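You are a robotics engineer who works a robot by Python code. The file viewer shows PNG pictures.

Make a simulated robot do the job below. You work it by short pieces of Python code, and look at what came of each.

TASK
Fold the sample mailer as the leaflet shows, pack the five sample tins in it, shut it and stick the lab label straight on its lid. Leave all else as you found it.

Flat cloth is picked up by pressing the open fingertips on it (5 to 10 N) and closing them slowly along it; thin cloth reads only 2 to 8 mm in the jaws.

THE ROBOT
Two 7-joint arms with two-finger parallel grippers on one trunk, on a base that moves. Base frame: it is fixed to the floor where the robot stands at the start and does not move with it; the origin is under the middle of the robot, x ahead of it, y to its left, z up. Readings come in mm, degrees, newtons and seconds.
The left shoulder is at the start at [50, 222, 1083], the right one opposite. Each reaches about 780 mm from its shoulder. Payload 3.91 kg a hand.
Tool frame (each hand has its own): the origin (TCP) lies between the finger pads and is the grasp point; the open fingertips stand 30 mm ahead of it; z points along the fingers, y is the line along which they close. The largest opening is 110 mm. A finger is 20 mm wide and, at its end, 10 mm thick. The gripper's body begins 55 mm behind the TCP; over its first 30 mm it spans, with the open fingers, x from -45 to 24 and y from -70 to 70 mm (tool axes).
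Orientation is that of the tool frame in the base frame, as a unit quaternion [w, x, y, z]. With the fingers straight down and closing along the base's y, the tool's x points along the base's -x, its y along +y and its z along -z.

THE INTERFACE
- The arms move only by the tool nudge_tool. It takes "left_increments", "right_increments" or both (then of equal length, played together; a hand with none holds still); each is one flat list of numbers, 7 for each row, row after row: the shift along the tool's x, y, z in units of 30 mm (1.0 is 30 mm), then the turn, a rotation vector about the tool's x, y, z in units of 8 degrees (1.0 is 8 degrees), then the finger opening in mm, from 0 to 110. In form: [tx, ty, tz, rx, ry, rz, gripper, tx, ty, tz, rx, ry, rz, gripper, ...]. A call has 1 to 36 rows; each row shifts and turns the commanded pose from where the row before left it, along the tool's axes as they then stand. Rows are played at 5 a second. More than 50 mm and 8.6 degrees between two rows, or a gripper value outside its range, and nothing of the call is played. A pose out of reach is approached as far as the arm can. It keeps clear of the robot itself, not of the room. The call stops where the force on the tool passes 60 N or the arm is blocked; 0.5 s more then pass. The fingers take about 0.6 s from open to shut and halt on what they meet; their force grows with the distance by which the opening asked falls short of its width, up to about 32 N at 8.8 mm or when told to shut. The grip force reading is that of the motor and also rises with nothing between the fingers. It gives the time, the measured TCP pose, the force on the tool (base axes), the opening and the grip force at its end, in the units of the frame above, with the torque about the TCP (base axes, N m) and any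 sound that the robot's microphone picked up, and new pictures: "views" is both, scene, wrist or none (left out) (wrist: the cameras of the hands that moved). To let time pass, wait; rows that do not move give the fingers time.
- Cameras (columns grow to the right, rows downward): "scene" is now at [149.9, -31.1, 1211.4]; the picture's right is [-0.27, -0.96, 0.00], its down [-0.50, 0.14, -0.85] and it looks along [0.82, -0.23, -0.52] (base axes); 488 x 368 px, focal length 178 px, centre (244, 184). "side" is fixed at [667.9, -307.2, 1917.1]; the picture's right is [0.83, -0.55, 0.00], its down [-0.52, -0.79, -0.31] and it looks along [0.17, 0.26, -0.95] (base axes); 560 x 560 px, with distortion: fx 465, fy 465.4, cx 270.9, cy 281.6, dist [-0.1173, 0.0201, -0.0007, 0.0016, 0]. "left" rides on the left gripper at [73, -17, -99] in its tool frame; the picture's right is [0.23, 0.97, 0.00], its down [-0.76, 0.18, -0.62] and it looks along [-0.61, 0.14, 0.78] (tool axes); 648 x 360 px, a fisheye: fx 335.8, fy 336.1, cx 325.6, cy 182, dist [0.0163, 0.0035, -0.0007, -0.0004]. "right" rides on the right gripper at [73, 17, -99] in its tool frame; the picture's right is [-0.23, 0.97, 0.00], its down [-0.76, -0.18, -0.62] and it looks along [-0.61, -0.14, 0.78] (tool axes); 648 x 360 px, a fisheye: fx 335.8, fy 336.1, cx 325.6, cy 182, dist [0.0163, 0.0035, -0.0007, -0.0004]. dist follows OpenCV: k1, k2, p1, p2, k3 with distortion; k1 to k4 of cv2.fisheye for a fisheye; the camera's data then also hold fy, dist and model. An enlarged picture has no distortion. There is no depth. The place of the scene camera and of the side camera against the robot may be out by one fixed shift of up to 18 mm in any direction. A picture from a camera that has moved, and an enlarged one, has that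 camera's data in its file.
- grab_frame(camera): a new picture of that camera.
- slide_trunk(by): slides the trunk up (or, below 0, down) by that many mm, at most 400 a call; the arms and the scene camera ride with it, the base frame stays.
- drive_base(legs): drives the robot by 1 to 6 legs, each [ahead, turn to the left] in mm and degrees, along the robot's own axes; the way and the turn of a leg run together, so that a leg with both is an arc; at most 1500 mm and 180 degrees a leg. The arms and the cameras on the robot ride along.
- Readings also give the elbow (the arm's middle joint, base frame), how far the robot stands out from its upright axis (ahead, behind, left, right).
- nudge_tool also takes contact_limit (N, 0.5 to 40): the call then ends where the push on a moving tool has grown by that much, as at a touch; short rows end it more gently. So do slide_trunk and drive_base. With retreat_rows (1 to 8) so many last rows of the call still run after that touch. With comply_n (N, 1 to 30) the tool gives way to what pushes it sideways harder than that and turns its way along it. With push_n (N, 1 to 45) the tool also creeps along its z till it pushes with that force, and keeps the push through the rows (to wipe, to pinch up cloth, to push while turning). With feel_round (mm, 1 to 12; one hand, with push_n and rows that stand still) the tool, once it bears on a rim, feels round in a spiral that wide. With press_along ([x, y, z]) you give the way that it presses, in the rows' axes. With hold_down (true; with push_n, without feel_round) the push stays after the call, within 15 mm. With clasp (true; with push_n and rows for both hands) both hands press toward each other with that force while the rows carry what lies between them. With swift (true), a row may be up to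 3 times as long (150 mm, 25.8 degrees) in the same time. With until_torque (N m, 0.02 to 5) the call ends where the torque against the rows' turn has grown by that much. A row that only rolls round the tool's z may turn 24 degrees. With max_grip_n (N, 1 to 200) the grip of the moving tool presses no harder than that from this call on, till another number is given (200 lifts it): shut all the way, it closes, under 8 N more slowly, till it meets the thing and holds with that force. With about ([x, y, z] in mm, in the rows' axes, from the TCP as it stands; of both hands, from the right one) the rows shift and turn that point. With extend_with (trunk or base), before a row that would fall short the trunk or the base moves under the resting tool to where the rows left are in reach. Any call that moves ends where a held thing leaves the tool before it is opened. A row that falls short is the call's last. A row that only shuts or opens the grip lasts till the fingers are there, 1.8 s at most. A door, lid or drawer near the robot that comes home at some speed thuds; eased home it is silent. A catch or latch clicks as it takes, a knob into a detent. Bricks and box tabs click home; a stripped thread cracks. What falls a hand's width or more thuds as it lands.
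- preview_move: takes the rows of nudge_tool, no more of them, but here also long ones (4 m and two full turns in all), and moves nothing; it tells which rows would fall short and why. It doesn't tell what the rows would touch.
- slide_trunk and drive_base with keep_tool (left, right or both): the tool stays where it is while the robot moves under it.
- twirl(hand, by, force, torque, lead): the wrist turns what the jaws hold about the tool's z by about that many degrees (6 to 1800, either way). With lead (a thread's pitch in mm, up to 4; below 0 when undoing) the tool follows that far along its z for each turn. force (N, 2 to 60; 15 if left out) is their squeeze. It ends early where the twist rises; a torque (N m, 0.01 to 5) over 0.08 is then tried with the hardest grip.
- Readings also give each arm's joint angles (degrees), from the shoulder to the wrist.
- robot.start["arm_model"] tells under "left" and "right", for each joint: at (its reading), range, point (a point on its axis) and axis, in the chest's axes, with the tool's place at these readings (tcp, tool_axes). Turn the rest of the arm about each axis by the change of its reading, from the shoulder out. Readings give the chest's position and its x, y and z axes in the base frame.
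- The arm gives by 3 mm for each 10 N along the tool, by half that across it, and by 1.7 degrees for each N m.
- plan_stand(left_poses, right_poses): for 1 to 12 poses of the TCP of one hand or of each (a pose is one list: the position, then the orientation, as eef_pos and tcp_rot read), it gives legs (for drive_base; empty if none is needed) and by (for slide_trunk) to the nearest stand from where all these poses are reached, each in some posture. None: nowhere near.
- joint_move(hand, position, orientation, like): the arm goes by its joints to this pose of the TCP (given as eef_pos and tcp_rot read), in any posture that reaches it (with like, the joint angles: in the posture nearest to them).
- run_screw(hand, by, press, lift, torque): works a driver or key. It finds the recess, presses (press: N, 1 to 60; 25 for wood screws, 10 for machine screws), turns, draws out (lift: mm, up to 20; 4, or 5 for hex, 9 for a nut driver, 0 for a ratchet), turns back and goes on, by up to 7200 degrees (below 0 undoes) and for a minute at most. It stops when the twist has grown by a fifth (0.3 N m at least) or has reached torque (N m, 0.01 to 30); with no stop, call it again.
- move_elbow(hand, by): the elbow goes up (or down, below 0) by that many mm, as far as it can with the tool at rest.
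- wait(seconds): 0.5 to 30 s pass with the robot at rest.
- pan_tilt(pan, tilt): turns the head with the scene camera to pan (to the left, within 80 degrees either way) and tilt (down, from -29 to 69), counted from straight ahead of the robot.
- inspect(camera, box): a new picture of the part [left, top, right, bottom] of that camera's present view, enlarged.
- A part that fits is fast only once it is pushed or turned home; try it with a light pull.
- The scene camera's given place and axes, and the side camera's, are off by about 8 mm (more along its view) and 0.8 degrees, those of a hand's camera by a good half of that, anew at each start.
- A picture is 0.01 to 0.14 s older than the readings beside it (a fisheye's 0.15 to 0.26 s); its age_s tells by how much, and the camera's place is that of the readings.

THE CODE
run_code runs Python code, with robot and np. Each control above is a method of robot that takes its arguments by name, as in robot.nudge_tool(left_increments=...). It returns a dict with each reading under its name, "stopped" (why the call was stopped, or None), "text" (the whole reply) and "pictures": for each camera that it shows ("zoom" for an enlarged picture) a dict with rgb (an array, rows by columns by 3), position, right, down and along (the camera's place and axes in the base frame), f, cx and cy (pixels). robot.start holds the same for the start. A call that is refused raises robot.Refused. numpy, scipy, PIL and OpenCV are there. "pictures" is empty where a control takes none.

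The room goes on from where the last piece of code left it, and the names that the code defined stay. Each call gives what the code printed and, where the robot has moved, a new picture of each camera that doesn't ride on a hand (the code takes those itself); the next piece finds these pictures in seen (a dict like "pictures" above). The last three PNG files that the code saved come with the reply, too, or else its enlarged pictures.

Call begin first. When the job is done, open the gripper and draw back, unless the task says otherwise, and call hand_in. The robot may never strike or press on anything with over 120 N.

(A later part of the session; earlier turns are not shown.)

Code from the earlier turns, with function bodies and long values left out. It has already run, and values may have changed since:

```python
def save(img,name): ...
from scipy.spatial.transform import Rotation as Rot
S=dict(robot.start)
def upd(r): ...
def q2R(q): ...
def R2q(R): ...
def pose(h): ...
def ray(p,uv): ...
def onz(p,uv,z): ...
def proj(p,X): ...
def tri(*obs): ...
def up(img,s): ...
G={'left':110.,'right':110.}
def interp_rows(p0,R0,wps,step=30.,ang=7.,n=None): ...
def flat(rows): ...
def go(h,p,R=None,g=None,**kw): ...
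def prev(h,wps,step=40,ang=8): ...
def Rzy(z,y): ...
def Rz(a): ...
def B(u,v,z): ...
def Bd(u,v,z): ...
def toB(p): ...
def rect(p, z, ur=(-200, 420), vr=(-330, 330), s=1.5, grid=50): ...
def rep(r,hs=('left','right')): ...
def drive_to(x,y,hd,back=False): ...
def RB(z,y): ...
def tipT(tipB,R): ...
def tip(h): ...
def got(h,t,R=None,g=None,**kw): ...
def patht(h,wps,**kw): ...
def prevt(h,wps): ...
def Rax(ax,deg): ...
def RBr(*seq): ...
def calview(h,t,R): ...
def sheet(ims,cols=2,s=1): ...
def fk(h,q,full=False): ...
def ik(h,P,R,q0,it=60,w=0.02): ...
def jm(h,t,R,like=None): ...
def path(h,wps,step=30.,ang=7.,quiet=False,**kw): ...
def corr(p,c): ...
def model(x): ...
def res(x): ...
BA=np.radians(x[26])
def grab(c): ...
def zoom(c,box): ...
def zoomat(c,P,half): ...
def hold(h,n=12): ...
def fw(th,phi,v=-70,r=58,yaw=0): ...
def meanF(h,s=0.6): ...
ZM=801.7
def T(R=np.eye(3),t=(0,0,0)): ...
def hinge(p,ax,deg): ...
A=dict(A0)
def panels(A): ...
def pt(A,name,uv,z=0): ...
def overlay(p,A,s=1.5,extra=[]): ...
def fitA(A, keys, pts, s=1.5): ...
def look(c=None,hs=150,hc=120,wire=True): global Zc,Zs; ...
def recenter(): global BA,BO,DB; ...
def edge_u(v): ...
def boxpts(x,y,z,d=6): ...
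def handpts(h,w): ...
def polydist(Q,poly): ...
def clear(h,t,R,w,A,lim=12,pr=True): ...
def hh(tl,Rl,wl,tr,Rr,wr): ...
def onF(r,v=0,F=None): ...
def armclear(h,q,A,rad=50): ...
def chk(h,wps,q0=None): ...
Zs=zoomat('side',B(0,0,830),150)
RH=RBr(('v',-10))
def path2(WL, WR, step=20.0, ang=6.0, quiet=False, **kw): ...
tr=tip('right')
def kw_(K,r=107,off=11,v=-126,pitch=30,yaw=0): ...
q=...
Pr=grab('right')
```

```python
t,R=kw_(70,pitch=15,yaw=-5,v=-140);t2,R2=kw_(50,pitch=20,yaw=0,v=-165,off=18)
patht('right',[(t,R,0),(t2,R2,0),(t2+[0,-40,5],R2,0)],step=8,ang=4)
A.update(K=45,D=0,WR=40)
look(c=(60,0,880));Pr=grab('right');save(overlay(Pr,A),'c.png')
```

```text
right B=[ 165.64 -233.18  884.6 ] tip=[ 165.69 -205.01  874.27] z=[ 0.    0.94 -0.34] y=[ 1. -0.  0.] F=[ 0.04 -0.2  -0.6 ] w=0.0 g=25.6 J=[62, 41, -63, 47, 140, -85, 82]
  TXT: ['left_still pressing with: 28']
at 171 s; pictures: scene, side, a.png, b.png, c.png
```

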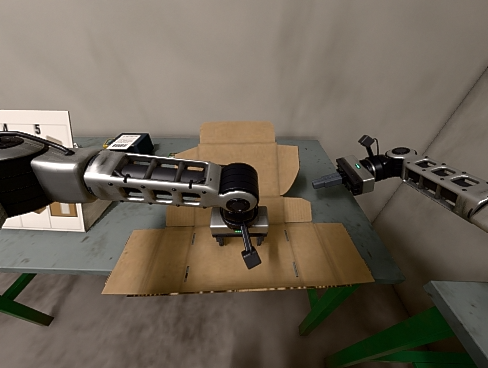

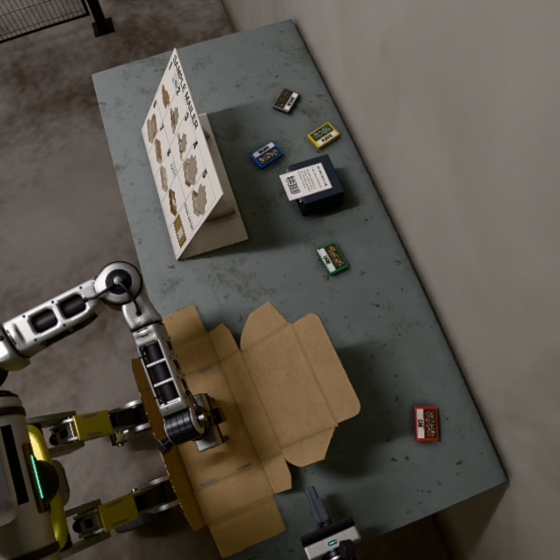

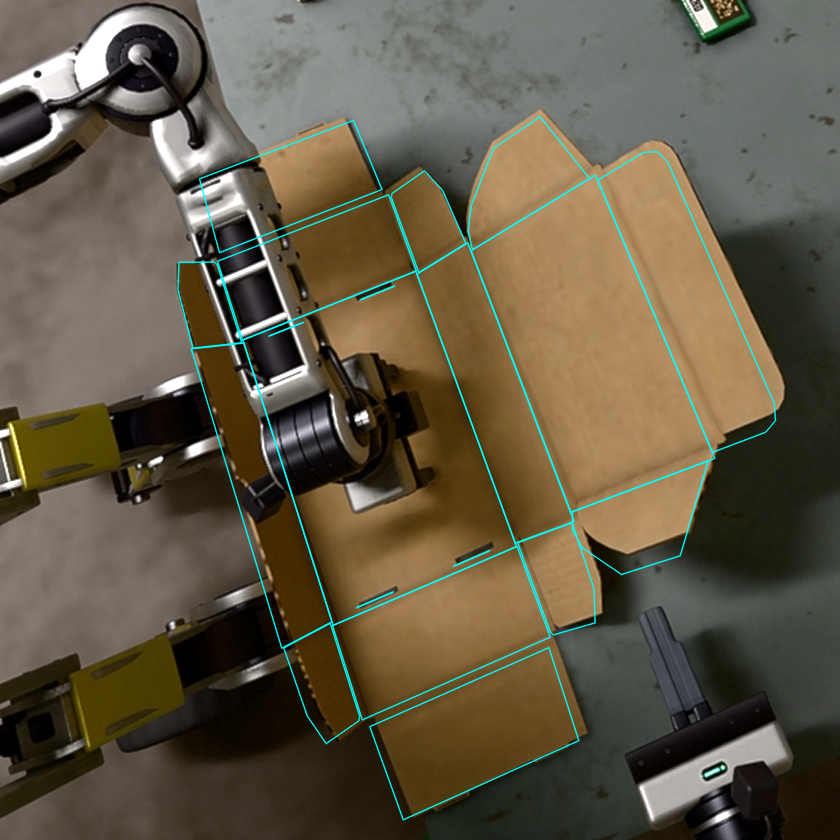

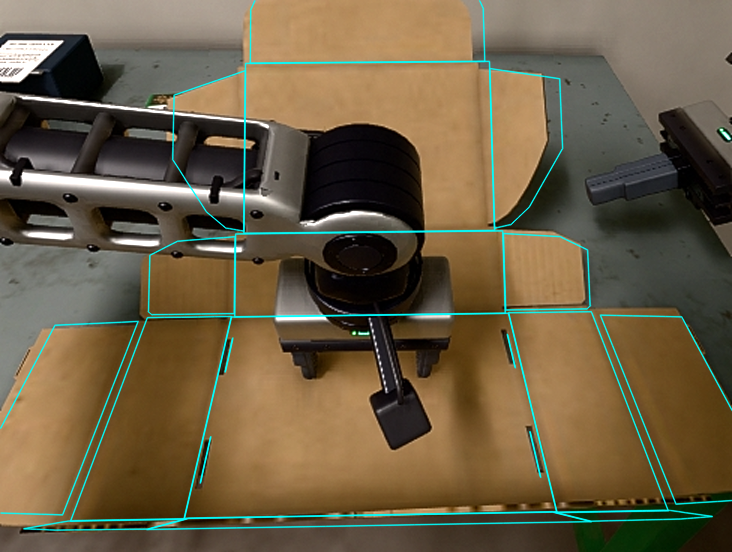

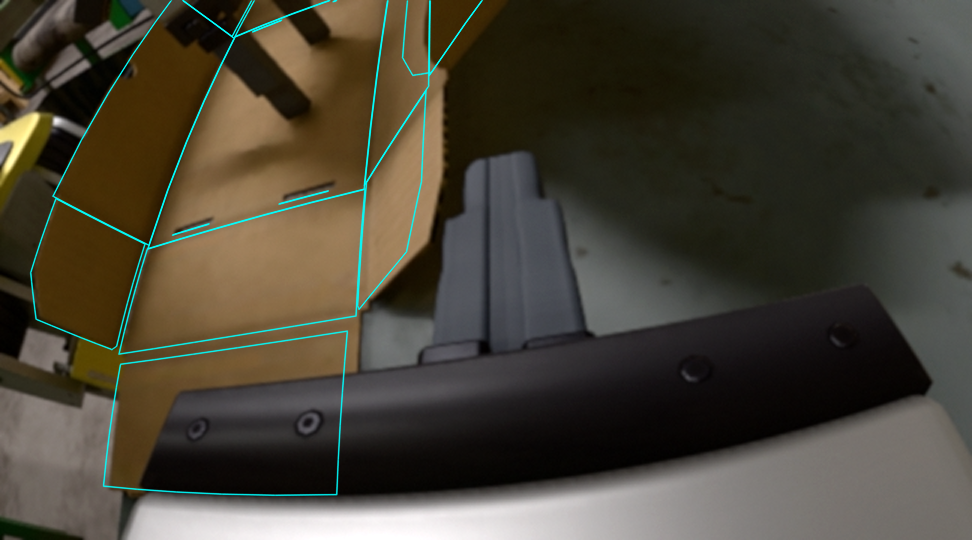

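```python
fitA(A,['du','dv','yaw','K','D','WR','F'],[(Zs,'KR',(139,-201),(602,612)),(Zs,'IR',(76,-282),(585,735)),(Zs,'IL',(76,282),(347,119)),(Zs,'base',(43.5,120.5),(375,293)),(Zs,'base',(-43.5,-120.5),(378,596)),(Zs,'WL',(288,182),(541,109)),(Zs,'D',(318,-115.5),(725,441)),(Zc,'D',(318,-115.5),(479,61)),(Zc,'WR',(288,-182),(543,74)),(Zc,'KR',(139,-201),(581,246)),(Zs,'WR',(227,-182),(629,554)),(Zs,'FR',(-139,-201),(333,742))])
recenter()
def kw2(K,r,off,v,pitch,yaw,roll=0):
    t,R=kw_(K,r,off,v,pitch,yaw);return t,R@Rax([0,0,1],roll)
q=None
for K,r_,off,v,pi,ya,ro in((43,112,24,-150,10,-12,0),(43,112,20,-90,8,-15,0),(50,110,14,-90,6,-18,0),(65,106,13,-90,6,-22,0),(80,104,12,-90,10,-25,0),(100,102,12,-90,15,-27,0),(120,102,12,-90,25,-27,0),(137,102,12,-90,33,-25,0)):
    t,R=kw2(K,r_,off,v,pi,ya,ro);a=dict(A,K=K,D=3);q=chk('right',[(t,R)],q);clear('right',t,R,0,a);print(armclear('right',q,a))
```

```text
{'du': 1.4, 'dv': 1.1, 'yaw': 1.4, 'K': 42.1, 'D': -0.6, 'WR': 45.8, 'F': 66.5} res [-0.2  0.6  0.7 -1.9 -0.2  0.2 -0.2 -1.5  0.7  0.8  0.8  0.4 -0.1  0.3 -0.7  1.9 -0.   0.6 -1.  -0.8 -1.   1.5 -0.  -0.1]
BO [ 552.85 -212.56    0.  ] BA -10.3 table edge u at v=250,0,-250: [-33, -50, -66]
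   [ 181. -150.  861.] [  63   20  -42   20  122 -106   74] err 31.4 0.9 elbow [ -78. -307.  990.]
   clear right [ 181. -150.  861.] []
[]
   [178. -90. 863.] [  69    8  -35    3  111 -108   67] err 26.0 0.8 elbow [ -54. -250. 1014.]
   clear right [178. -90. 863.] [('fing', 'D', 4), ('fing', 'WR', 4), ('body', 'KR', 5)]
[]
   [164. -90. 877.] [  69    8  -29    3  106 -112   68] err 21.3 0.8 elbow [ -53. -250. 1017.]
   clear right [164. -90. 877.] [('fing', 'D', 0), ('fing', 'WR', 1), ('body', 'KR', 3)]
[]
   [139. -90. 892.] [  70    7  -29    3  105 -114   67] err 2.8 2.1 elbow [ -51. -247. 1022.]
   clear right [139. -90. 892.] [('fing', 'D', 0), ('fing', 'WR', 3), ('body', 'KR', 1)]
[]
   [112. -90. 902.] [  60   18  -41   36  122 -109   82] err 0.0 0.0 elbow [ -83. -298.  974.]
   clear right [112. -90. 902.] [('fing', 'D', 1), ('fing', 'WR', 6), ('body', 'KR', 11)]
[]
   [ 77. -90. 904.] [  55   27  -47   57  126 -102   89] err 0.0 0.0 elbow [-109. -341.  962.]
   clear right [ 77. -90. 904.] [('fing', 'D', 2), ('fing', 'WR', 8)]
[]
   [ 42. -90. 896.] [ 54  36 -52  76 124 -93  95] err 0.0 0.0 elbow [-132. -381.  969.]
   clear right [ 42. -90. 896.] [('fing', 'D', 1), ('fing', 'WR', 9)]
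[]
   [ 16. -90. 880.] [ 53  43 -55  89 119 -85 101] err 0.0 0.0 elbow [-152. -407.  977.]
   clear right [ 16. -90. 880.] [('fing', 'D', 1), ('fing', 'WR', 11)]
[]
at 171 s; pictures: none, as the robot has not moved
```

```python
r=upd(robot.drive_base(legs=[[45,0]],keep_tool='both'));rep(r);print(S['robot x, y, heading'],toB(S['chest position']))
W=[kw2(43,114,26,-160,10,-10),kw2(43,114,24,-90,8,-15)]
prevt('right',W+[kw2(50,112,15,-90,6,-18),kw2(65,108,14,-90,6,-24),kw2(100,102,12,-90,15,-27)])
```

```text
left B=[ 22.87   0.86 833.6 ] tip=[ 28.57   0.7  804.15] z=[ 0.19 -0.01 -0.98] y=[ 0.03  1.   -0.  ] F=[ 3.2   4.75 29.2 ] w=80.3 g=0.3 J=[82, 16, -99, 112, 68, -84, 99]
 right B=[ 156.66 -239.46  884.5 ] tip=[ 157.36 -211.29  874.2 ] z=[ 0.02  0.94 -0.34] y=[ 1.   -0.02  0.  ] F=[ 0.5  0.6 -0.3] w=0.0 g=24.8 J=[56, 52, -63, 66, 143, -77, 84]
  TXT: ['left_still pressing with: 28']
[228.1, -141.3, -12.4] [-332.93   11.73 1106.5 ]
every row is in reach
at 173 s; pictures: scene, side
```

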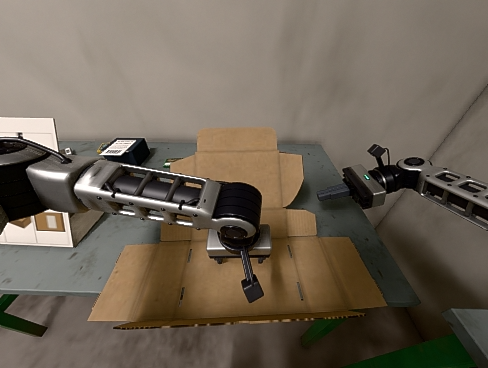

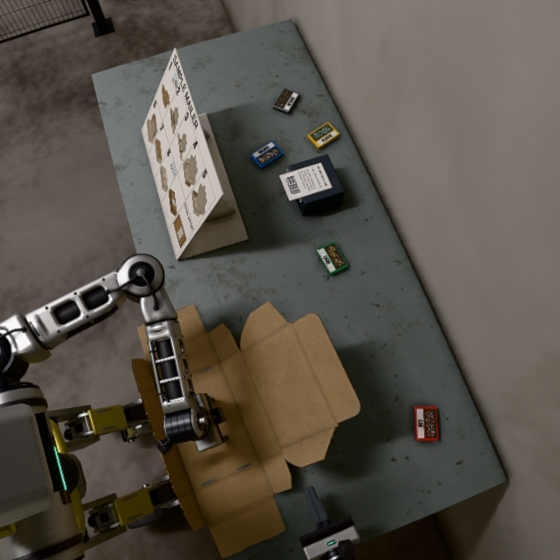

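```python
patht('right',[((186,-205,862),W[0][1],0),(*W[0],0),(*W[1],0)],step=12,contact_limit=5)
for K,r_,off,v,pi,ya in((50,112,15,-90,6,-18),(65,110,14,-90,6,-24),(80,108,13,-90,10,-26),(98,106,12,-90,15,-27)):
    r=patht('right',[(*kw2(K,r_,off,v,pi,ya),0)],step=6,ang=3,quiet=True);print(K,meanF('right'),tip('left'))
    if r['bad']: break
A.update(K=96,D=5)
look(c=(60,0,880),hc=150)
```

```text
right B=[ 188.63 -233.04  868.5 ] tip=[ 184.07 -203.95  862.74] z=[-0.15  0.97 -0.19] y=[ 0.99  0.15 -0.  ] F=[ 0.8   0.65 -0.8 ] w=0.0 g=24.9 J=[64, 27, -64, 20, 143, -106, 69]
  TXT: ['left_still pressing with: 28', 'right hand out of reach, approached as far as the arm can: row 4 (row 4: the arm is stretched; short by 4.0 mm and 1.0 degrees)']
   ERR [  -1.3  -114.34    2.43] 6.9
 right B=[ 177.4  -127.24  883.2 ] tip=[168.61 -98.7  880.33] z=[-0.29  0.95 -0.1 ] y=[0.96 0.3  0.01] F=[  6.42 -15.2    3.5 ] w=0.0 g=24.6 J=[60, 23, -60, 35, 143, -99, 75]
  TXT: ['left_still pressing with: 28']
   ERR [ 2.2  -8.86  2.21] 1.1
50 [  6.07 -16.06   3.88] [ 26.38   1.98 803.7 ]
at 180 s; pictures: scene, side, a.png, b.png
```

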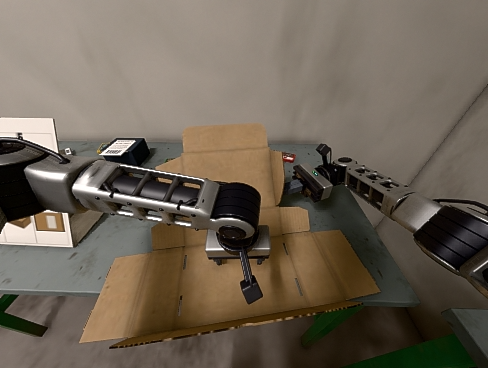

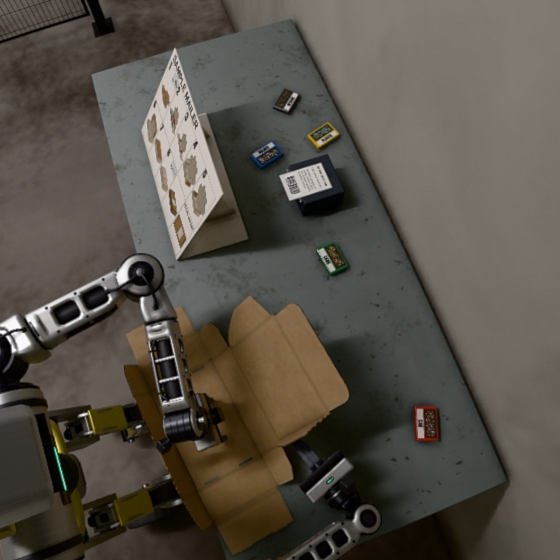

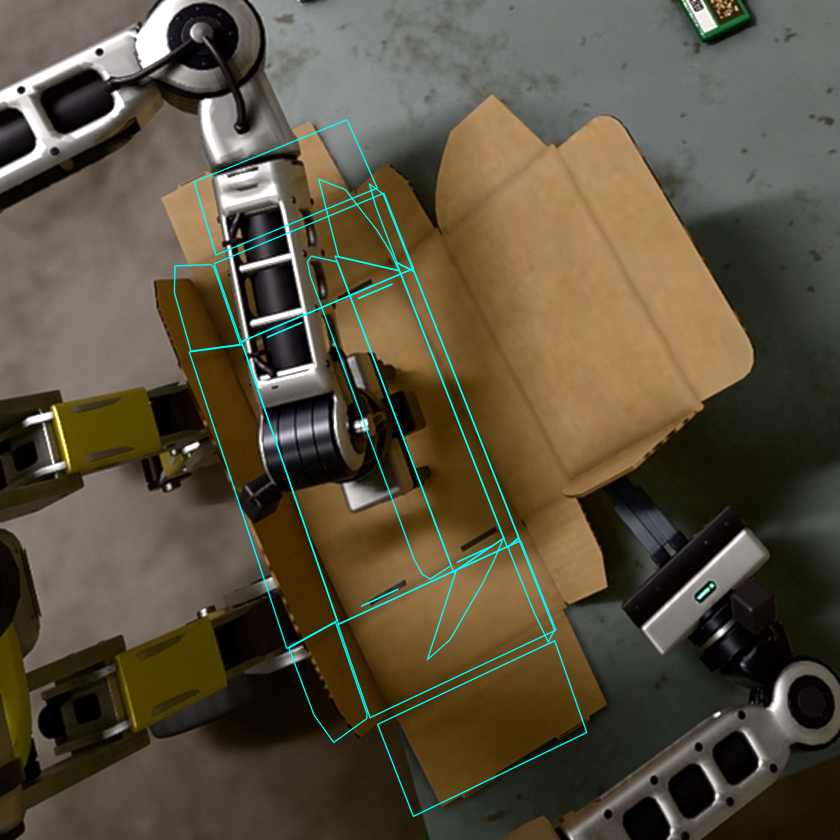

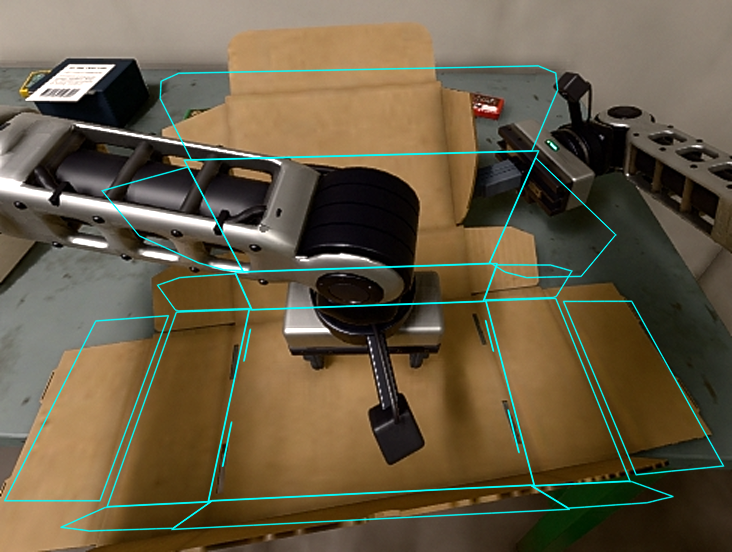

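```python
patht('right',[(tip('right')+[0,-30,-3],None,0),(tip('right')+[-5,-75,-3],RB([-0.1,0.98,-0.15],[1,0.1,0]),0)],step=8)
class Short(Exception): pass
def must(r):
    if r['bad'] or r['stopped']: raise Short('move fell short')
    return r
A.update(K=45,D=0,WR=65,yaw=6)
look(c=(60,0,880),hc=150)
```

```text
right B=[ 163.66 -195.8   880.3 ] tip=[ 159.96 -166.43  875.48] z=[-0.12  0.98 -0.16] y=[ 0.99  0.12 -0.  ] F=[-0.25 -0.86 -1.  ] w=0.0 g=25.2 J=[53, 38, -56, 52, 143, -90, 80]
  TXT: ['left_still pressing with: 28']
   ERR [-2.9   7.1  -1.62] 1.4
at 182 s; pictures: scene, side, a.png, b.png
```

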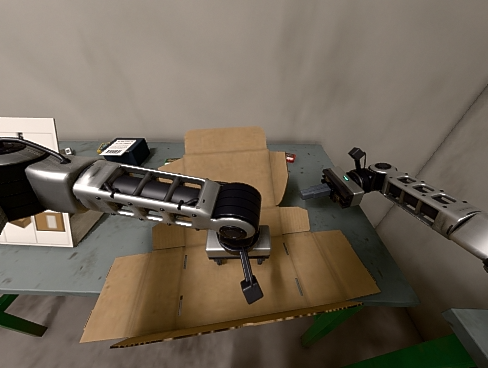

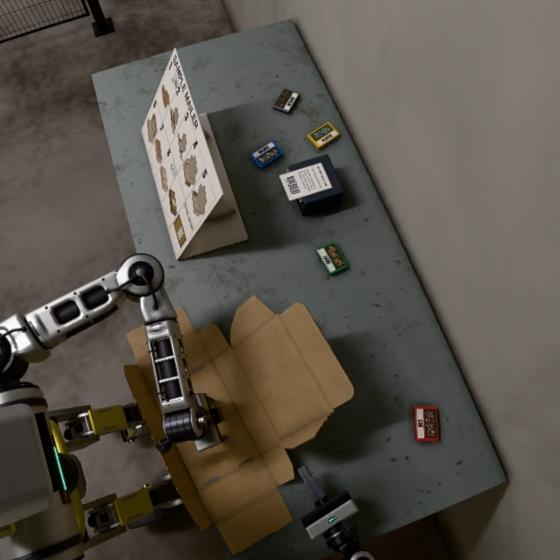

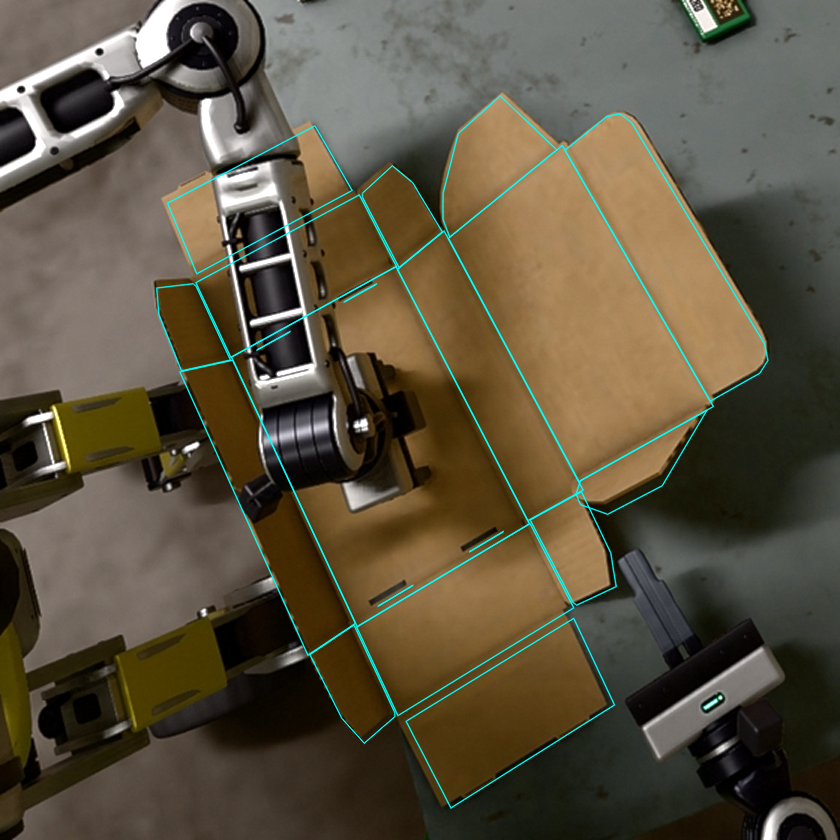

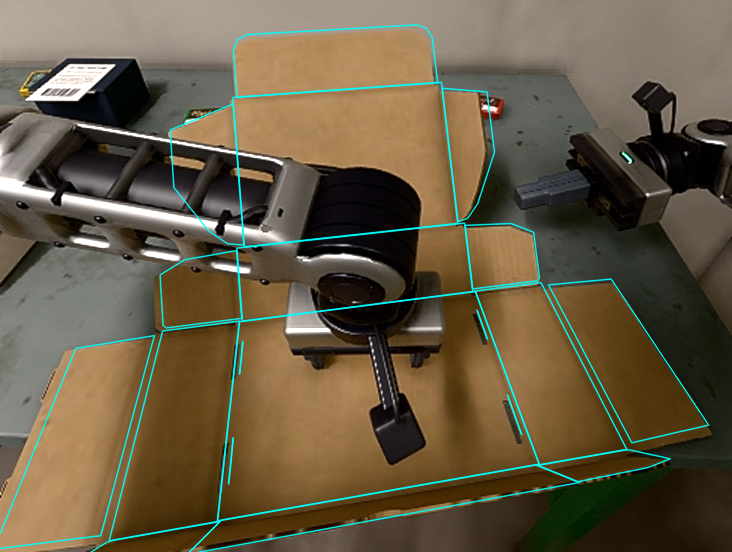

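```python
fitA(A,['du','dv','yaw','K','D','WR'],[(Zs,'KR',(139,-201),(612,586)),(Zs,'IR',(76,-282),(606,705)),(Zs,'IL',(76,282),(311,123)),(Zs,'IL',(-76,282),(162,199)),(Zs,'base',(43.5,-120.5),(479,540)),(Zs,'base',(-43.5,-120.5),(388,592)),(Zs,'WL',(288,182),(503,93)),(Zs,'D',(318,-115.5),(712,405)),(Zc,'D',(318,-115.5),(441,83)),(Zc,'WR',(288,-182),(478,93))])
must(patht('right',[(tip('right')+[-5,-35,5],None,0)],quiet=True))
def drag(h,d,dyaw,n=15,step=4):
    # slide the blank under the pressing fingers
    t=tip(h);p,R=pose(h);R2=Rz(np.radians(dyaw))@R
    rows=interp_rows(p,R,[(tipT(t+np.r_[d,0],R2),R2,G[h])],step,1.5)
    r=upd(robot.nudge_tool(**{h+'_increments':flat(rows)},push_n=n,hold_down=True));rep(r,(h,))
    c=np.array([A['du'],A['dv'],0])-t*[1,1,0];t2=tip(h);c=Rz(np.radians(dyaw))@c+t2
    A.update(du=c[0],dv=c[1],yaw=A['yaw']+dyaw)
drag('left',(0,0),-12,n=18)
look(c=(60,0,880),hc=150)
```

```text
{'du': -3.6, 'dv': 3.3, 'yaw': 5.5, 'K': 42.5, 'D': 1.2, 'WR': 71.6} res [-1.  -0.5 -0.  -0.1  1.1  0.   1.7  0.   0.4  0.2  0.2  1.  -0.5  0.6 -0.2 -0.4 -1.1  1.8 -0.   0.6]
 left B=[ 19.65   1.19 834.3 ] tip=[ 24.94  -0.16 804.8 ] z=[ 0.18 -0.05 -0.98] y=[ 0.24  0.97 -0.  ] F=[-1.99 -0.26 17.5 ] w=80.4 g=0.1 J=[82, 18, -100, 114, 68, -81, 87]
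  TXT: ['left_still pressing with: 18']
at 185 s; pictures: scene, side, a.png, b.png
```

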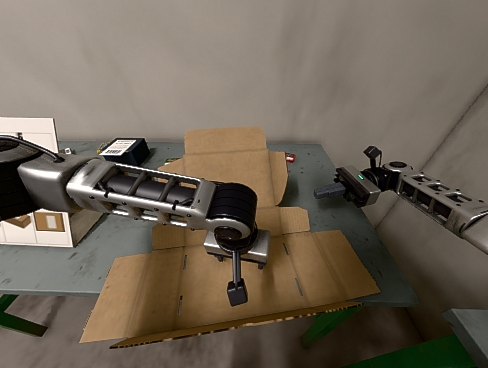

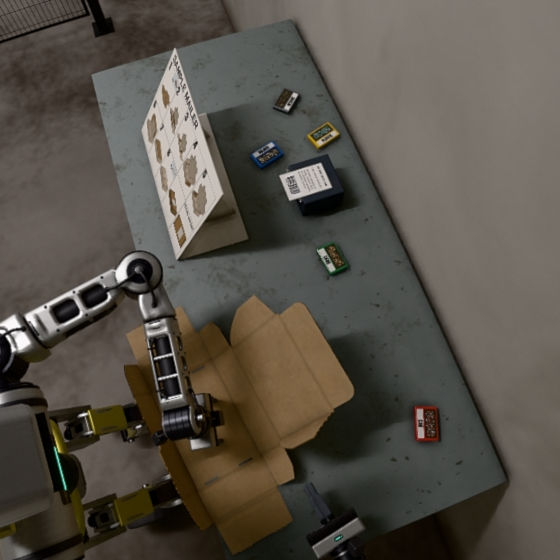

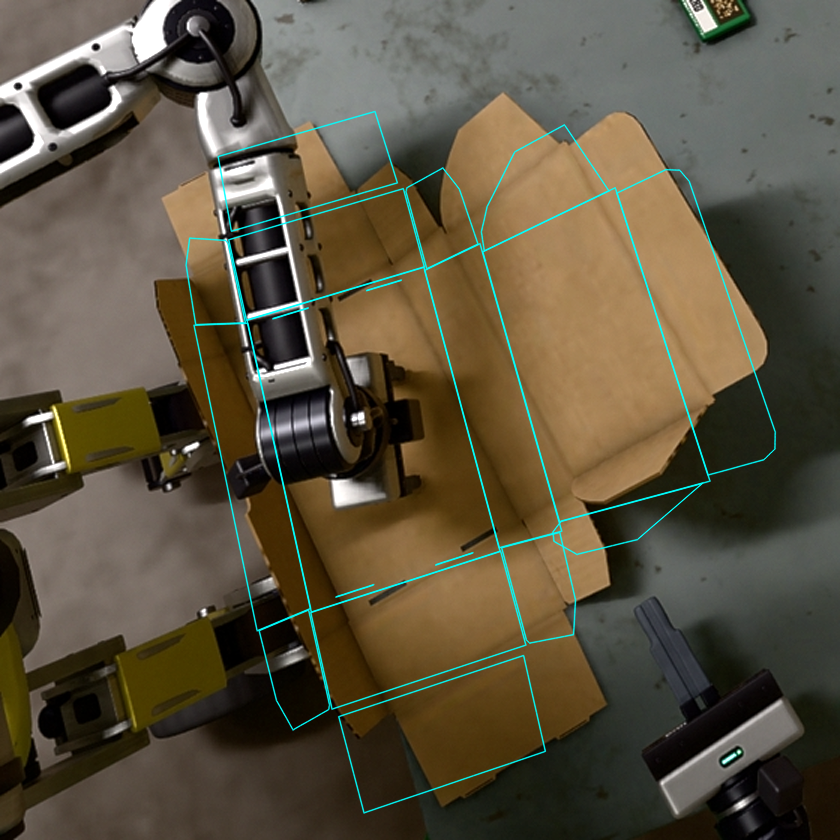

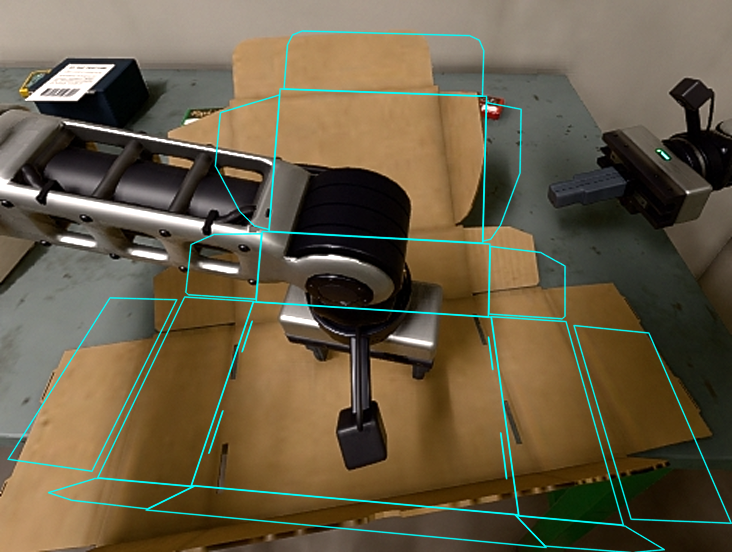

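```python
A.update(du=-3.6,dv=3.3,yaw=5.5);recenter()
RV=RBr(('z',60),('u',25))
print(Rz(BA).T@RV)
W=[((120,-240,900),RB([0,0.75,-0.66],[1,0,0])),((50,-245,860),RV),((45,-245,810),RV)]
chk('right',W);prevt('right',W)
```

```text
BO [ 549.9  -208.66    0.  ] BA -4.8 table edge u at v=250,0,-250: [-5, -46, -87]
[[-0.5  -0.87  0.  ]
 [-0.78  0.45  0.42]
 [-0.37  0.21 -0.91]]
   [ 120 -240  900] [ 61  53 -56  77 119 -86 101] err 0.0 0.0 elbow [-166. -437. 1023.]
   [  50 -245  860] [ 60  64 -62 104 100 -82 -31] err 0.0 0.0 elbow [-210. -462. 1042.]
   [  45 -245  810] [ 56  64 -66 103  97 -75 -34] err 0.0 0.0 elbow [-215. -461. 1031.]
every row is in reach
at 185 s; pictures: scene, side
```

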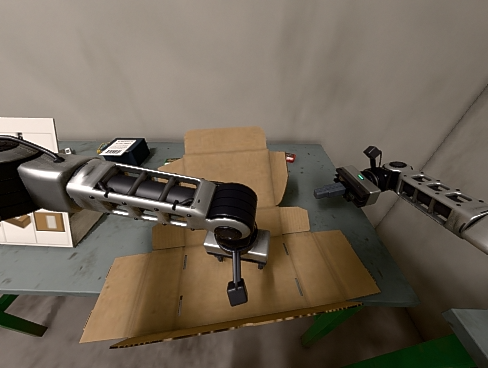

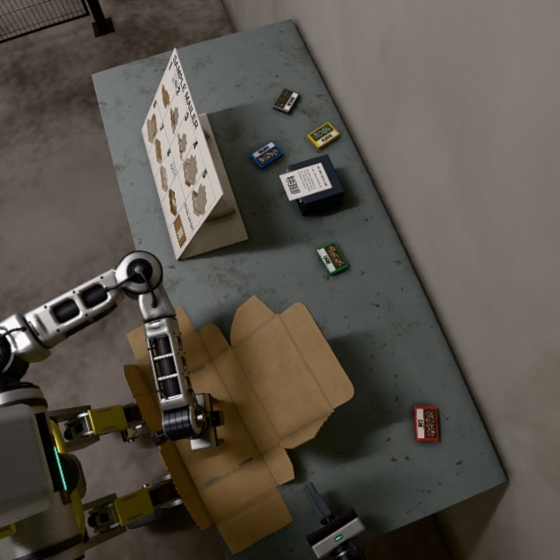

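```python
RV=RB([0,0.6,-0.8],[1,0,0])
must(patht('right',[((120,-245,900),RV,0),((45,-245,860),RV,0),((45,-245,818),RV,0)],quiet=True))
hold('left',4)
patht('right',[((45,-245,800),RV,0)],step=2,contact_limit=7)
t=tip('right');tl=tip('left')
t2=tl+Rz(np.radians(-9.5))@(t-tl);t2[2]=t[2]-2
patht('right',[(t+[0,0,-2],None,0),(t2,Rz(np.radians(-9.5))@RV,0)],step=4,ang=1)
c=Rz(np.radians(-9.5))@(-tl)+tl;A.update(du=c[0],dv=c[1],yaw=-9.5)
patht('right',[(tip('right')+[20,-10,60],None,0)],quiet=True)
look(c=(60,0,880),hc=150)
```

```text
right B=[  40.5  -262.76  846.7 ] tip=[  40.63 -244.83  822.65] z=[ 0.   0.6 -0.8] y=[ 1. -0.  0.] F=[ 0.56 -0.66 -0.3 ] w=0.0 g=24.8 J=[56, 68, -68, 100, 112, -70, 104]
  TXT: ['left_still pressing with: 18']
   ERR [-4.5   0.24  4.7 ] 0.3
Traceback (most recent call last):
  File "code50", line 3, in <module>
    must(patht('right',[((120,-245,900),RV,0),((45,-245,860),RV,0),((45,-245,818),RV,0)],quiet=True))
    ~~~~^^^^^^^^^^^^^^^^^^^^^^^^^^^^^^^^^^^^^^^^^^^^^^^^^^^^^^^^^^^^^^^^^^^^^^^^^^^^^^^^^^^^^^^^^^^^^
  File "code47", line 5, in must
    if r['bad'] or r['stopped']: raise Short('move fell short')
                                 ^^^^^^^^^^^^^^^^^^^^^^^^^^^^^^
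Short: move fell short
at 189 s; pictures: scene, side
```

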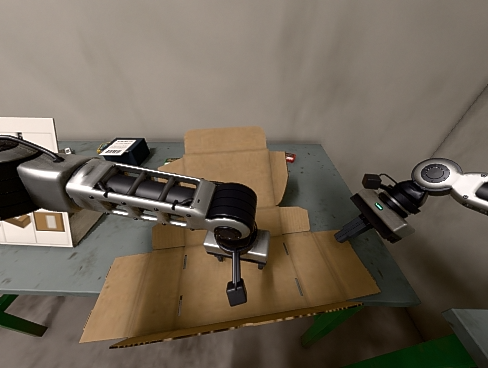

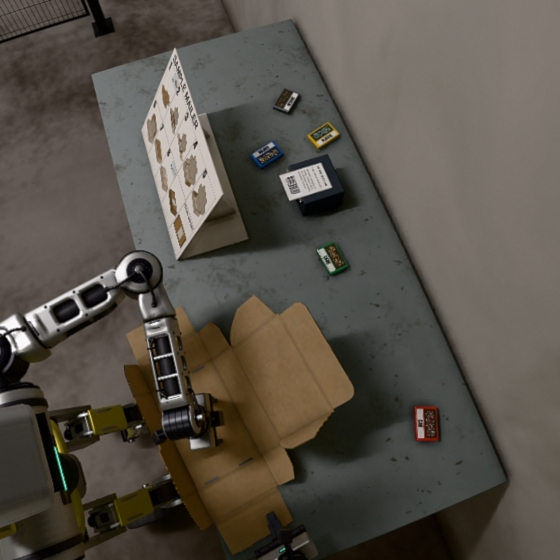

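```python
def path(h,wps,step=30.,ang=7.,quiet=False,fix=False,**kw):
    p0,R0=pose(h)
    wps=[(w[0],R0 if w[1] is None else w[1],G[h] if w[2] is None else w[2],*w[3:]) for w in wps]
    rows=interp_rows(p0,R0,wps,step,ang)
    for i in range(0,len(rows),36):
        r=upd(robot.nudge_tool(**{h+'_increments':flat(rows[i:i+36])},**kw))
        if r['stopped'] or 'out of reach' in r['text']: break
    G[h]=wps[-1][2]
    e=(pose(h)[0]-np.array(wps[-1][0]))@Rz(BA); ea=np.degrees(Rot.from_matrix(pose(h)[1].T@wps[-1][1]).magnitude())
    r['bad']=bool(np.linalg.norm(e)>10 or ea>3.5)
    if fix and not r['bad'] and not r['stopped'] and (np.linalg.norm(e)>1.5 or ea>0.7): return path(h,[wps[-1][:3]],quiet=quiet,**kw)
    if not quiet or r['stopped'] or r['bad']:
        rep(r,(h,)); 
        if r['bad']: print('   ERR',e,round(ea,1))
    return r
hold('left',4)
patht('right',[((45,-245,798),RV,0)],step=2,contact_limit=7)
t=tip('right');tl=tip('left')
t2=tl+Rz(np.radians(-9.5))@(t-tl);t2[2]=t[2]-2
patht('right',[(t+[0,0,-2],None,0),(t2,Rz(np.radians(-9.5))@RV,0)],step=4,ang=1)
c=Rz(np.radians(-9.5))@(-tl)+tl;A.update(du=c[0],dv=c[1],yaw=-9.5)
patht('right',[(tip('right')+[20,-10,60],None,0)],quiet=True)
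look(c=(60,0,880),hc=150)
```

```text
left B=[ 22.03  -5.4  834.  ] tip=[ 27.03  -7.27 804.48] z=[ 0.17 -0.06 -0.98] y=[ 0.34  0.94 -0.  ] F=[-1.74  0.36  4.3 ] w=80.3 g=0.0 J=[82, 18, -100, 114, 68, -81, 87]
  TXT: ['left_mean force: [-0.6, -1.37, 7.76]', 'left_still pressing with: 4', 'right_mean force: [-0.08, 0.14, -0.22]']
 right B=[  44.79 -262.4   832.6 ] tip=[  44.9  -244.5   808.53] z=[ 0.   0.6 -0.8] y=[ 1.   -0.01 -0.  ] F=[ 0.31 -0.07  1.4 ] w=0.0 g=25.4 J=[55, 66, -68, 98, 111, -70, 103]
  STOP: stopped in row 8 (right hand): the force on the tool changed by as much as was asked; the commanded pose now lies on the row's line, as far along as the tool got
  TXT: ['left_still pressing with: 4']
   ERR [-0.21  0.6  10.6 ] 0.5
 right B=[   2.66 -261.53  833.1 ] tip=[   5.77 -243.63  809.23] z=[ 0.1  0.6 -0.8] y=[ 0.99 -0.16  0.01] F=[3.56 0.6  5.7 ] w=0.0 g=25.0 J=[49, 77, -68, 111, 111, -58, 111]
  TXT: ['left_still pressing with: 4']
at 196 s; pictures: scene, side, a.png, b.png
```

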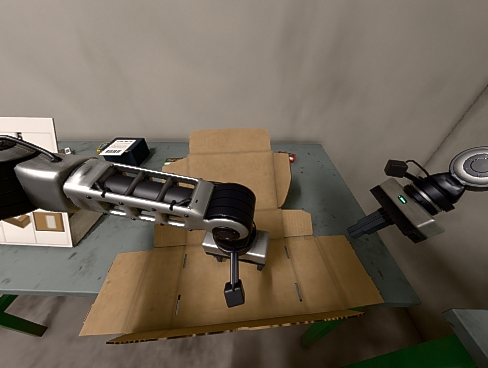

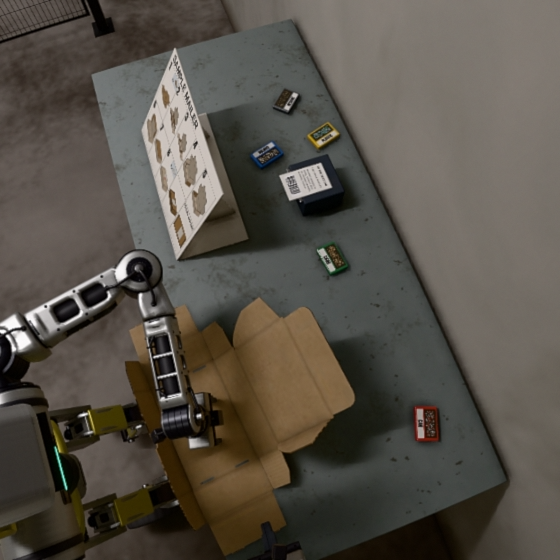

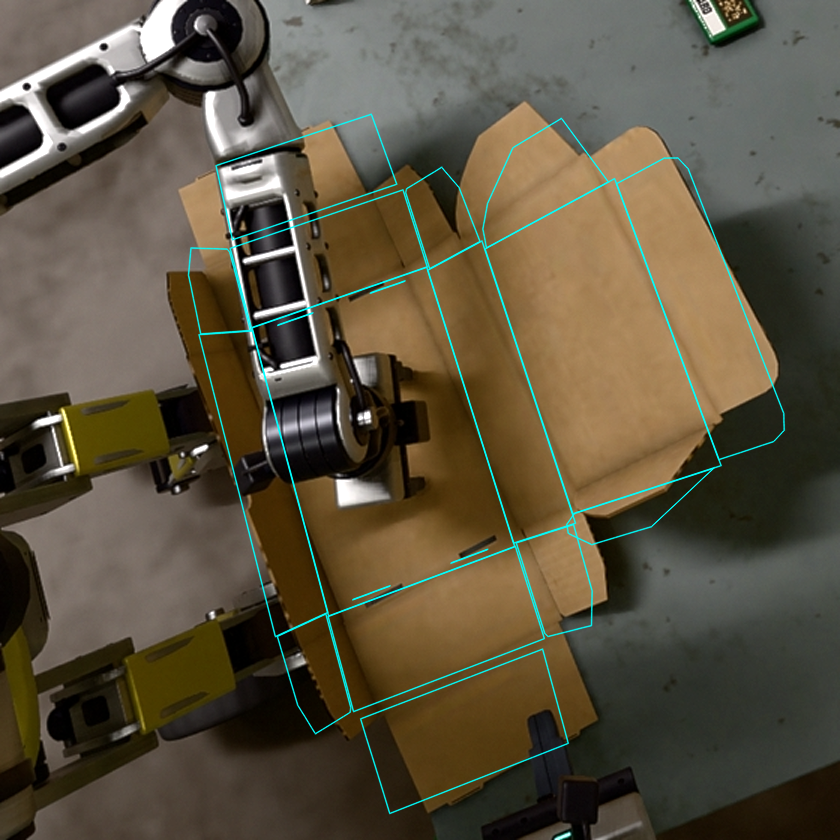

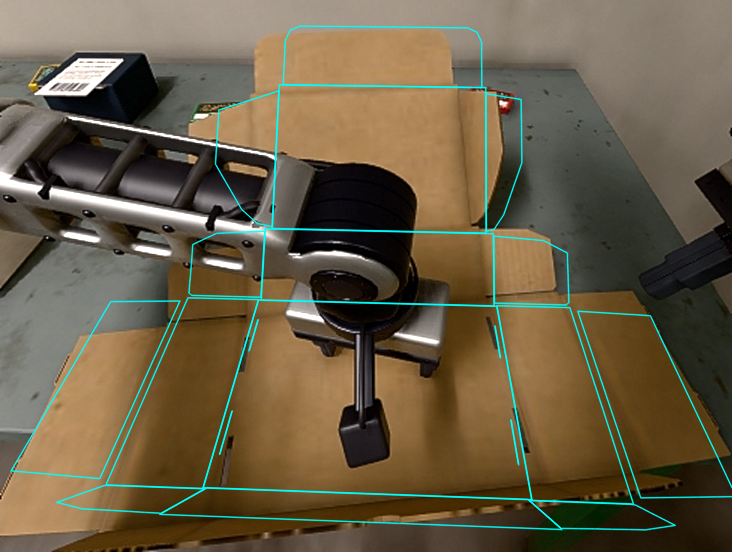

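```python
A.update(du=0,dv=0,yaw=-3.5)
fitA(A,['du','dv','yaw','F'],[(Zs,'IR',(76,-282),(596,718)),(Zs,'IL',(76,282),(330,120)),(Zs,'IL',(-76,282),(179,190)),(Zs,'base',(43.5,-120.5),(478,546)),(Zs,'base',(-43.5,-120.5),(384,595)),(Zs,'FL',(-139,201),(168,272)),(Zs,'FR',(-139,-201),(349,738))])
recenter()
RP=RBr(('z',-90),('v',-8))
W=[((27,0,900),None),((-30,20,920),RBr(('z',-50),('v',-5))),(onF(105,25),RP),(onF(38,25),RP)]
chk('left',W[1:]);prevt('left',W[1:])
```

```text
{'du': -3.8, 'dv': 3.8, 'yaw': -2.7, 'F': 71.5} res [ 0.2 -0.4  0.   0.7  0.4  0.1 -0.4  0.1 -0.  -0.1 -0.1 -0.2 -0.   0. ]
BO [ 546.43 -204.56    0.  ] BA -7.5 table edge u at v=250,0,-250: [-13, -42, -71]
   [-30  20 920] [106  20 -97 126  97 -82  60] err 0.0 0.0 elbow [  26.  295. 1185.]
   [-116.   25.  901.] [110   9 -98 140  94 -77  44] err 0.0 0.0 elbow [  25.  240. 1205.]
   [-95.  25. 838.] [  97   10 -107  136   77  -79   42] err 0.0 0.0 elbow [  41.  247. 1137.]
every row is in reach
at 196 s; pictures: scene, side
```

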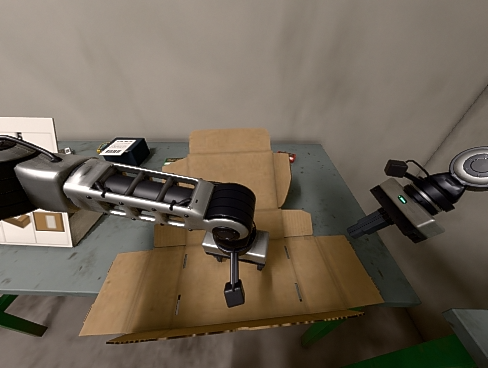

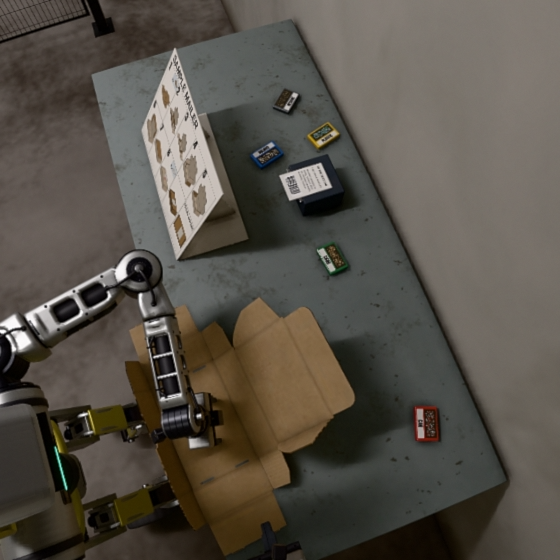

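```python
RP=RBr(('z',-90),('v',-13))
t=tip('left');patht('left',[(t+[0,0,20],None,80)],quiet=True)
must(patht('left',[((20,0,900),None,60),((-30,20,920),RBr(('z',-50),('v',-5)),50),(onF(105,25)+[4,0,0],RP,50)],quiet=True,fix=True))
must(patht('left',[(onF(38,25),RP,50)],step=10,contact_limit=6))
patht('left',[(tip('left'),None,0,3)],quiet=True)
def carry(h,du,dv,dyaw,lift=3):
    t=tip(h);R=pose(h)[1];Q=Rz(np.radians(dyaw));t2=Q@t+[du,dv,0]
    patht(h,[(t+[0,0,lift],R,0),(t2+[0,0,lift],Q@R,0),(t2,Q@R,0)],step=6,ang=1.5)
    A.update(du=du,dv=dv,yaw=dyaw);recenter()
carry('left',4,0,-6.6)
patht('left',[(tip('left'),None,40,3),(tip('left')+[-8,0,65],None,40)],quiet=True,step=15)
RH=RBr(('v',-10))
must(patht('left',[((-30,20,920),RBr(('z',-50),('v',-5)),60),((15,0,890),RH,80),((28,0,825),RH,80)],quiet=True,fix=True))
patht('left',[((28,0,808),RH,80)],step=5,quiet=True);hold('left',30)
look(c=(60,0,880),hc=150)
```

```text
left B=[-100.92   26.19  866.9 ] tip=[-94.08  26.29 837.69] z=[ 0.23  0.   -0.97] y=[ 0.97 -0.    0.23] F=[-0.4   0.75  0.  ] w=50.1 g=0.0 J=[90, 9, -104, 139, 71, -90, 46]
 left B=[-95.05  38.26 867.2 ] tip=[-88.05  37.65 838.03] z=[ 0.23 -0.02 -0.97] y=[ 0.97 -0.11  0.23] F=[-1.12  0.86  4.5 ] w=2.5 g=32.0 J=[92, 13, -105, 141, 69, -88, 38]
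BO [ 550.4  -205.08    0.  ] BA -14.1 table edge u at v=250,0,-250: [-45, -45, -45]
 left B=[ 21.45   0.84 833.8 ] tip=[ 26.68   0.89 804.26] z=[ 0.17  0.   -0.98] y=[-0.  1.  0.] F=[-5.56  4.89 28.3 ] w=80.3 g=0.1 J=[84, 17, -102, 113, 69, -81, 98]
  TXT: ['left_mean force: [-2.48, 3.99, 16.74]', 'left_still pressing with: 30', 'right_mean force: [0.28, -0.14, 0.02]']
at 216 s; pictures: scene, side, a.png, b.png
```

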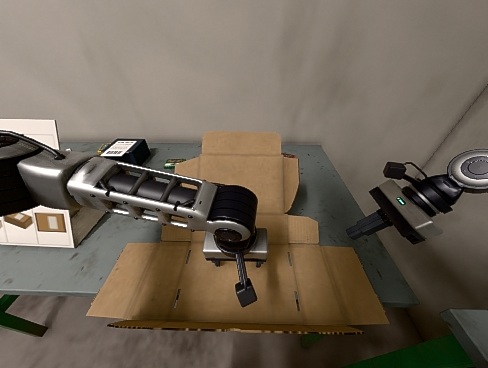

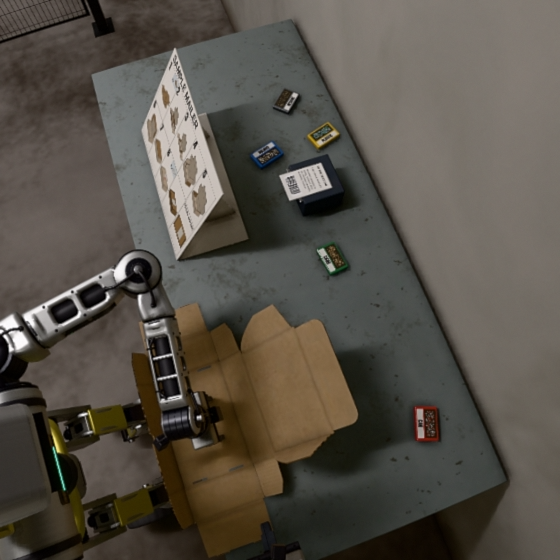

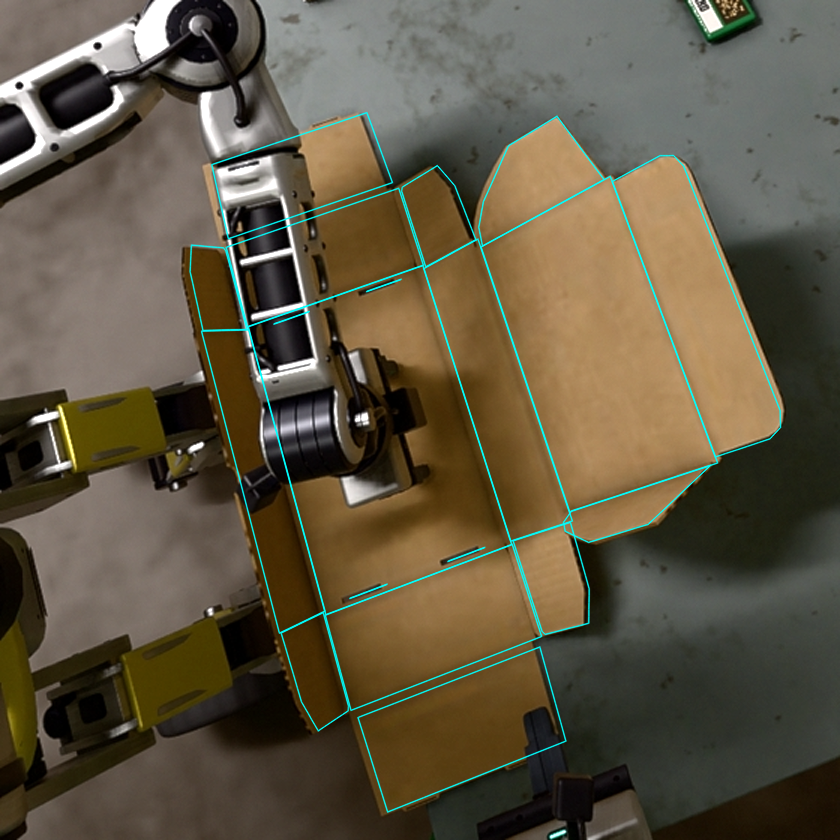

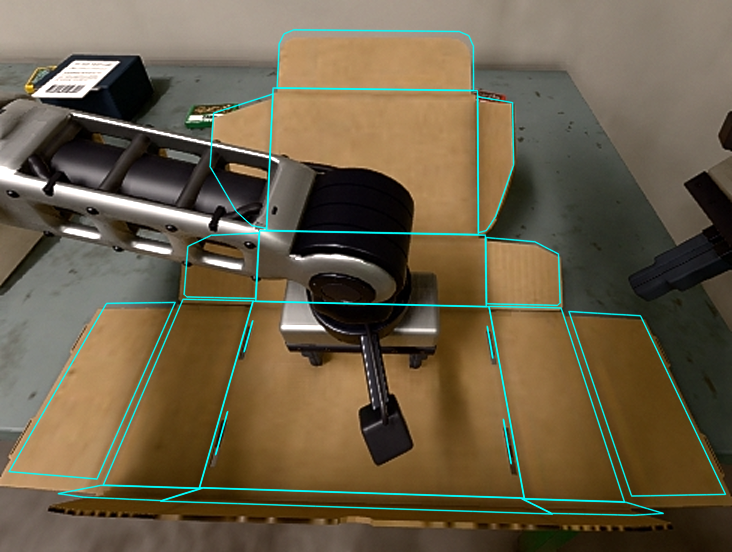

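```python
fitA(A,['du','dv','yaw','F','K','WR'],[(Zs,'IR',(-76,-282),(380,814)),(Zs,'IL',(76,282),(361,114)),(Zs,'IL',(-76,282),(204,166)),(Zs,'base',(43.5,-120.5),(457,558)),(Zs,'base',(-43.5,-120.5),(360,594)),(Zs,'FL',(-139,201),(184,247)),(Zs,'FR',(-139,-201),(309,733)),(Zs,'D',(318,-115.5),(720,459)),(Zs,'WL',(288,182),(558,116)),(Zs,'WR',(227,-182),(595,543))])
recenter()
W=[((110,-240,890),RB([0,0.9,-0.4],[1,0,0])),kw2(42,114,28,-190,10,-3),kw2(42,114,27,-130,10,-8),kw2(42,114,24,-90,8,-14)]
W2=[kw2(50,112,15,-90,6,-18),kw2(65,110,14,-90,6,-24),kw2(80,108,13,-90,10,-26),kw2(98,106,12,-90,15,-27)]
for w in W: clear('right',*w,0,A)
chk('right',W+W2);prevt('right',W+W2)
```

```text
{'du': -6.7, 'dv': 0.4, 'yaw': 0.1, 'F': 71.5, 'K': 38.5, 'WR': 68.4} res [-0.4  0.  -1.2  0.  -0.1  0.1  0.9 -1.2  0.3 -0.5 -0.5 -0.1  0.4  0.   0.   0.3  0.7  1.  -0.3  0.2]
BO [ 544.   -203.06    0.  ] BA -14.0 table edge u at v=250,0,-250: [-38, -39, -39]
   clear right [ 110 -240  890] []
   clear right [ 186. -190.  857.] []
   clear right [ 185. -130.  858.] []
   clear right [183. -90. 860.] [('fing', 'D', -1), ('fing', 'WR', 0), ('body', 'KR', 5)]
   [ 110 -240  890] [ 26  61 -27  89 129 -78  97] err 0.0 0.0 elbow [-174. -491.  980.]
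   [ 186. -190.  857.] [ 38  33 -22  55 119 -94  87] err 0.0 0.0 elbow [ -90. -388.  922.]
   [ 185. -130.  858.] [ 41  27 -26  55 116 -93  88] err 0.0 0.0 elbow [ -72. -359.  918.]
   [183. -90. 860.] [ 46  21 -30  48 116 -96  85] err 0.0 0.0 elbow [ -49. -329.  926.]
   [166. -90. 878.] [ 45  22 -31  51 120 -98  87] err 0.0 0.0 elbow [ -52. -335.  927.]
   [142. -90. 895.] [  46   25  -35   56  125 -100   89] err 0.0 0.0 elbow [ -52. -346.  932.]
   [114. -90. 906.] [ 44  30 -38  69 126 -96  94] err 0.0 0.0 elbow [ -66. -371.  933.]
   [ 80. -90. 908.] [ 42  36 -40  82 126 -91  98] err 0.0 0.0 elbow [ -85. -399.  936.]
every row is in reach
at 216 s; pictures: scene, side
```

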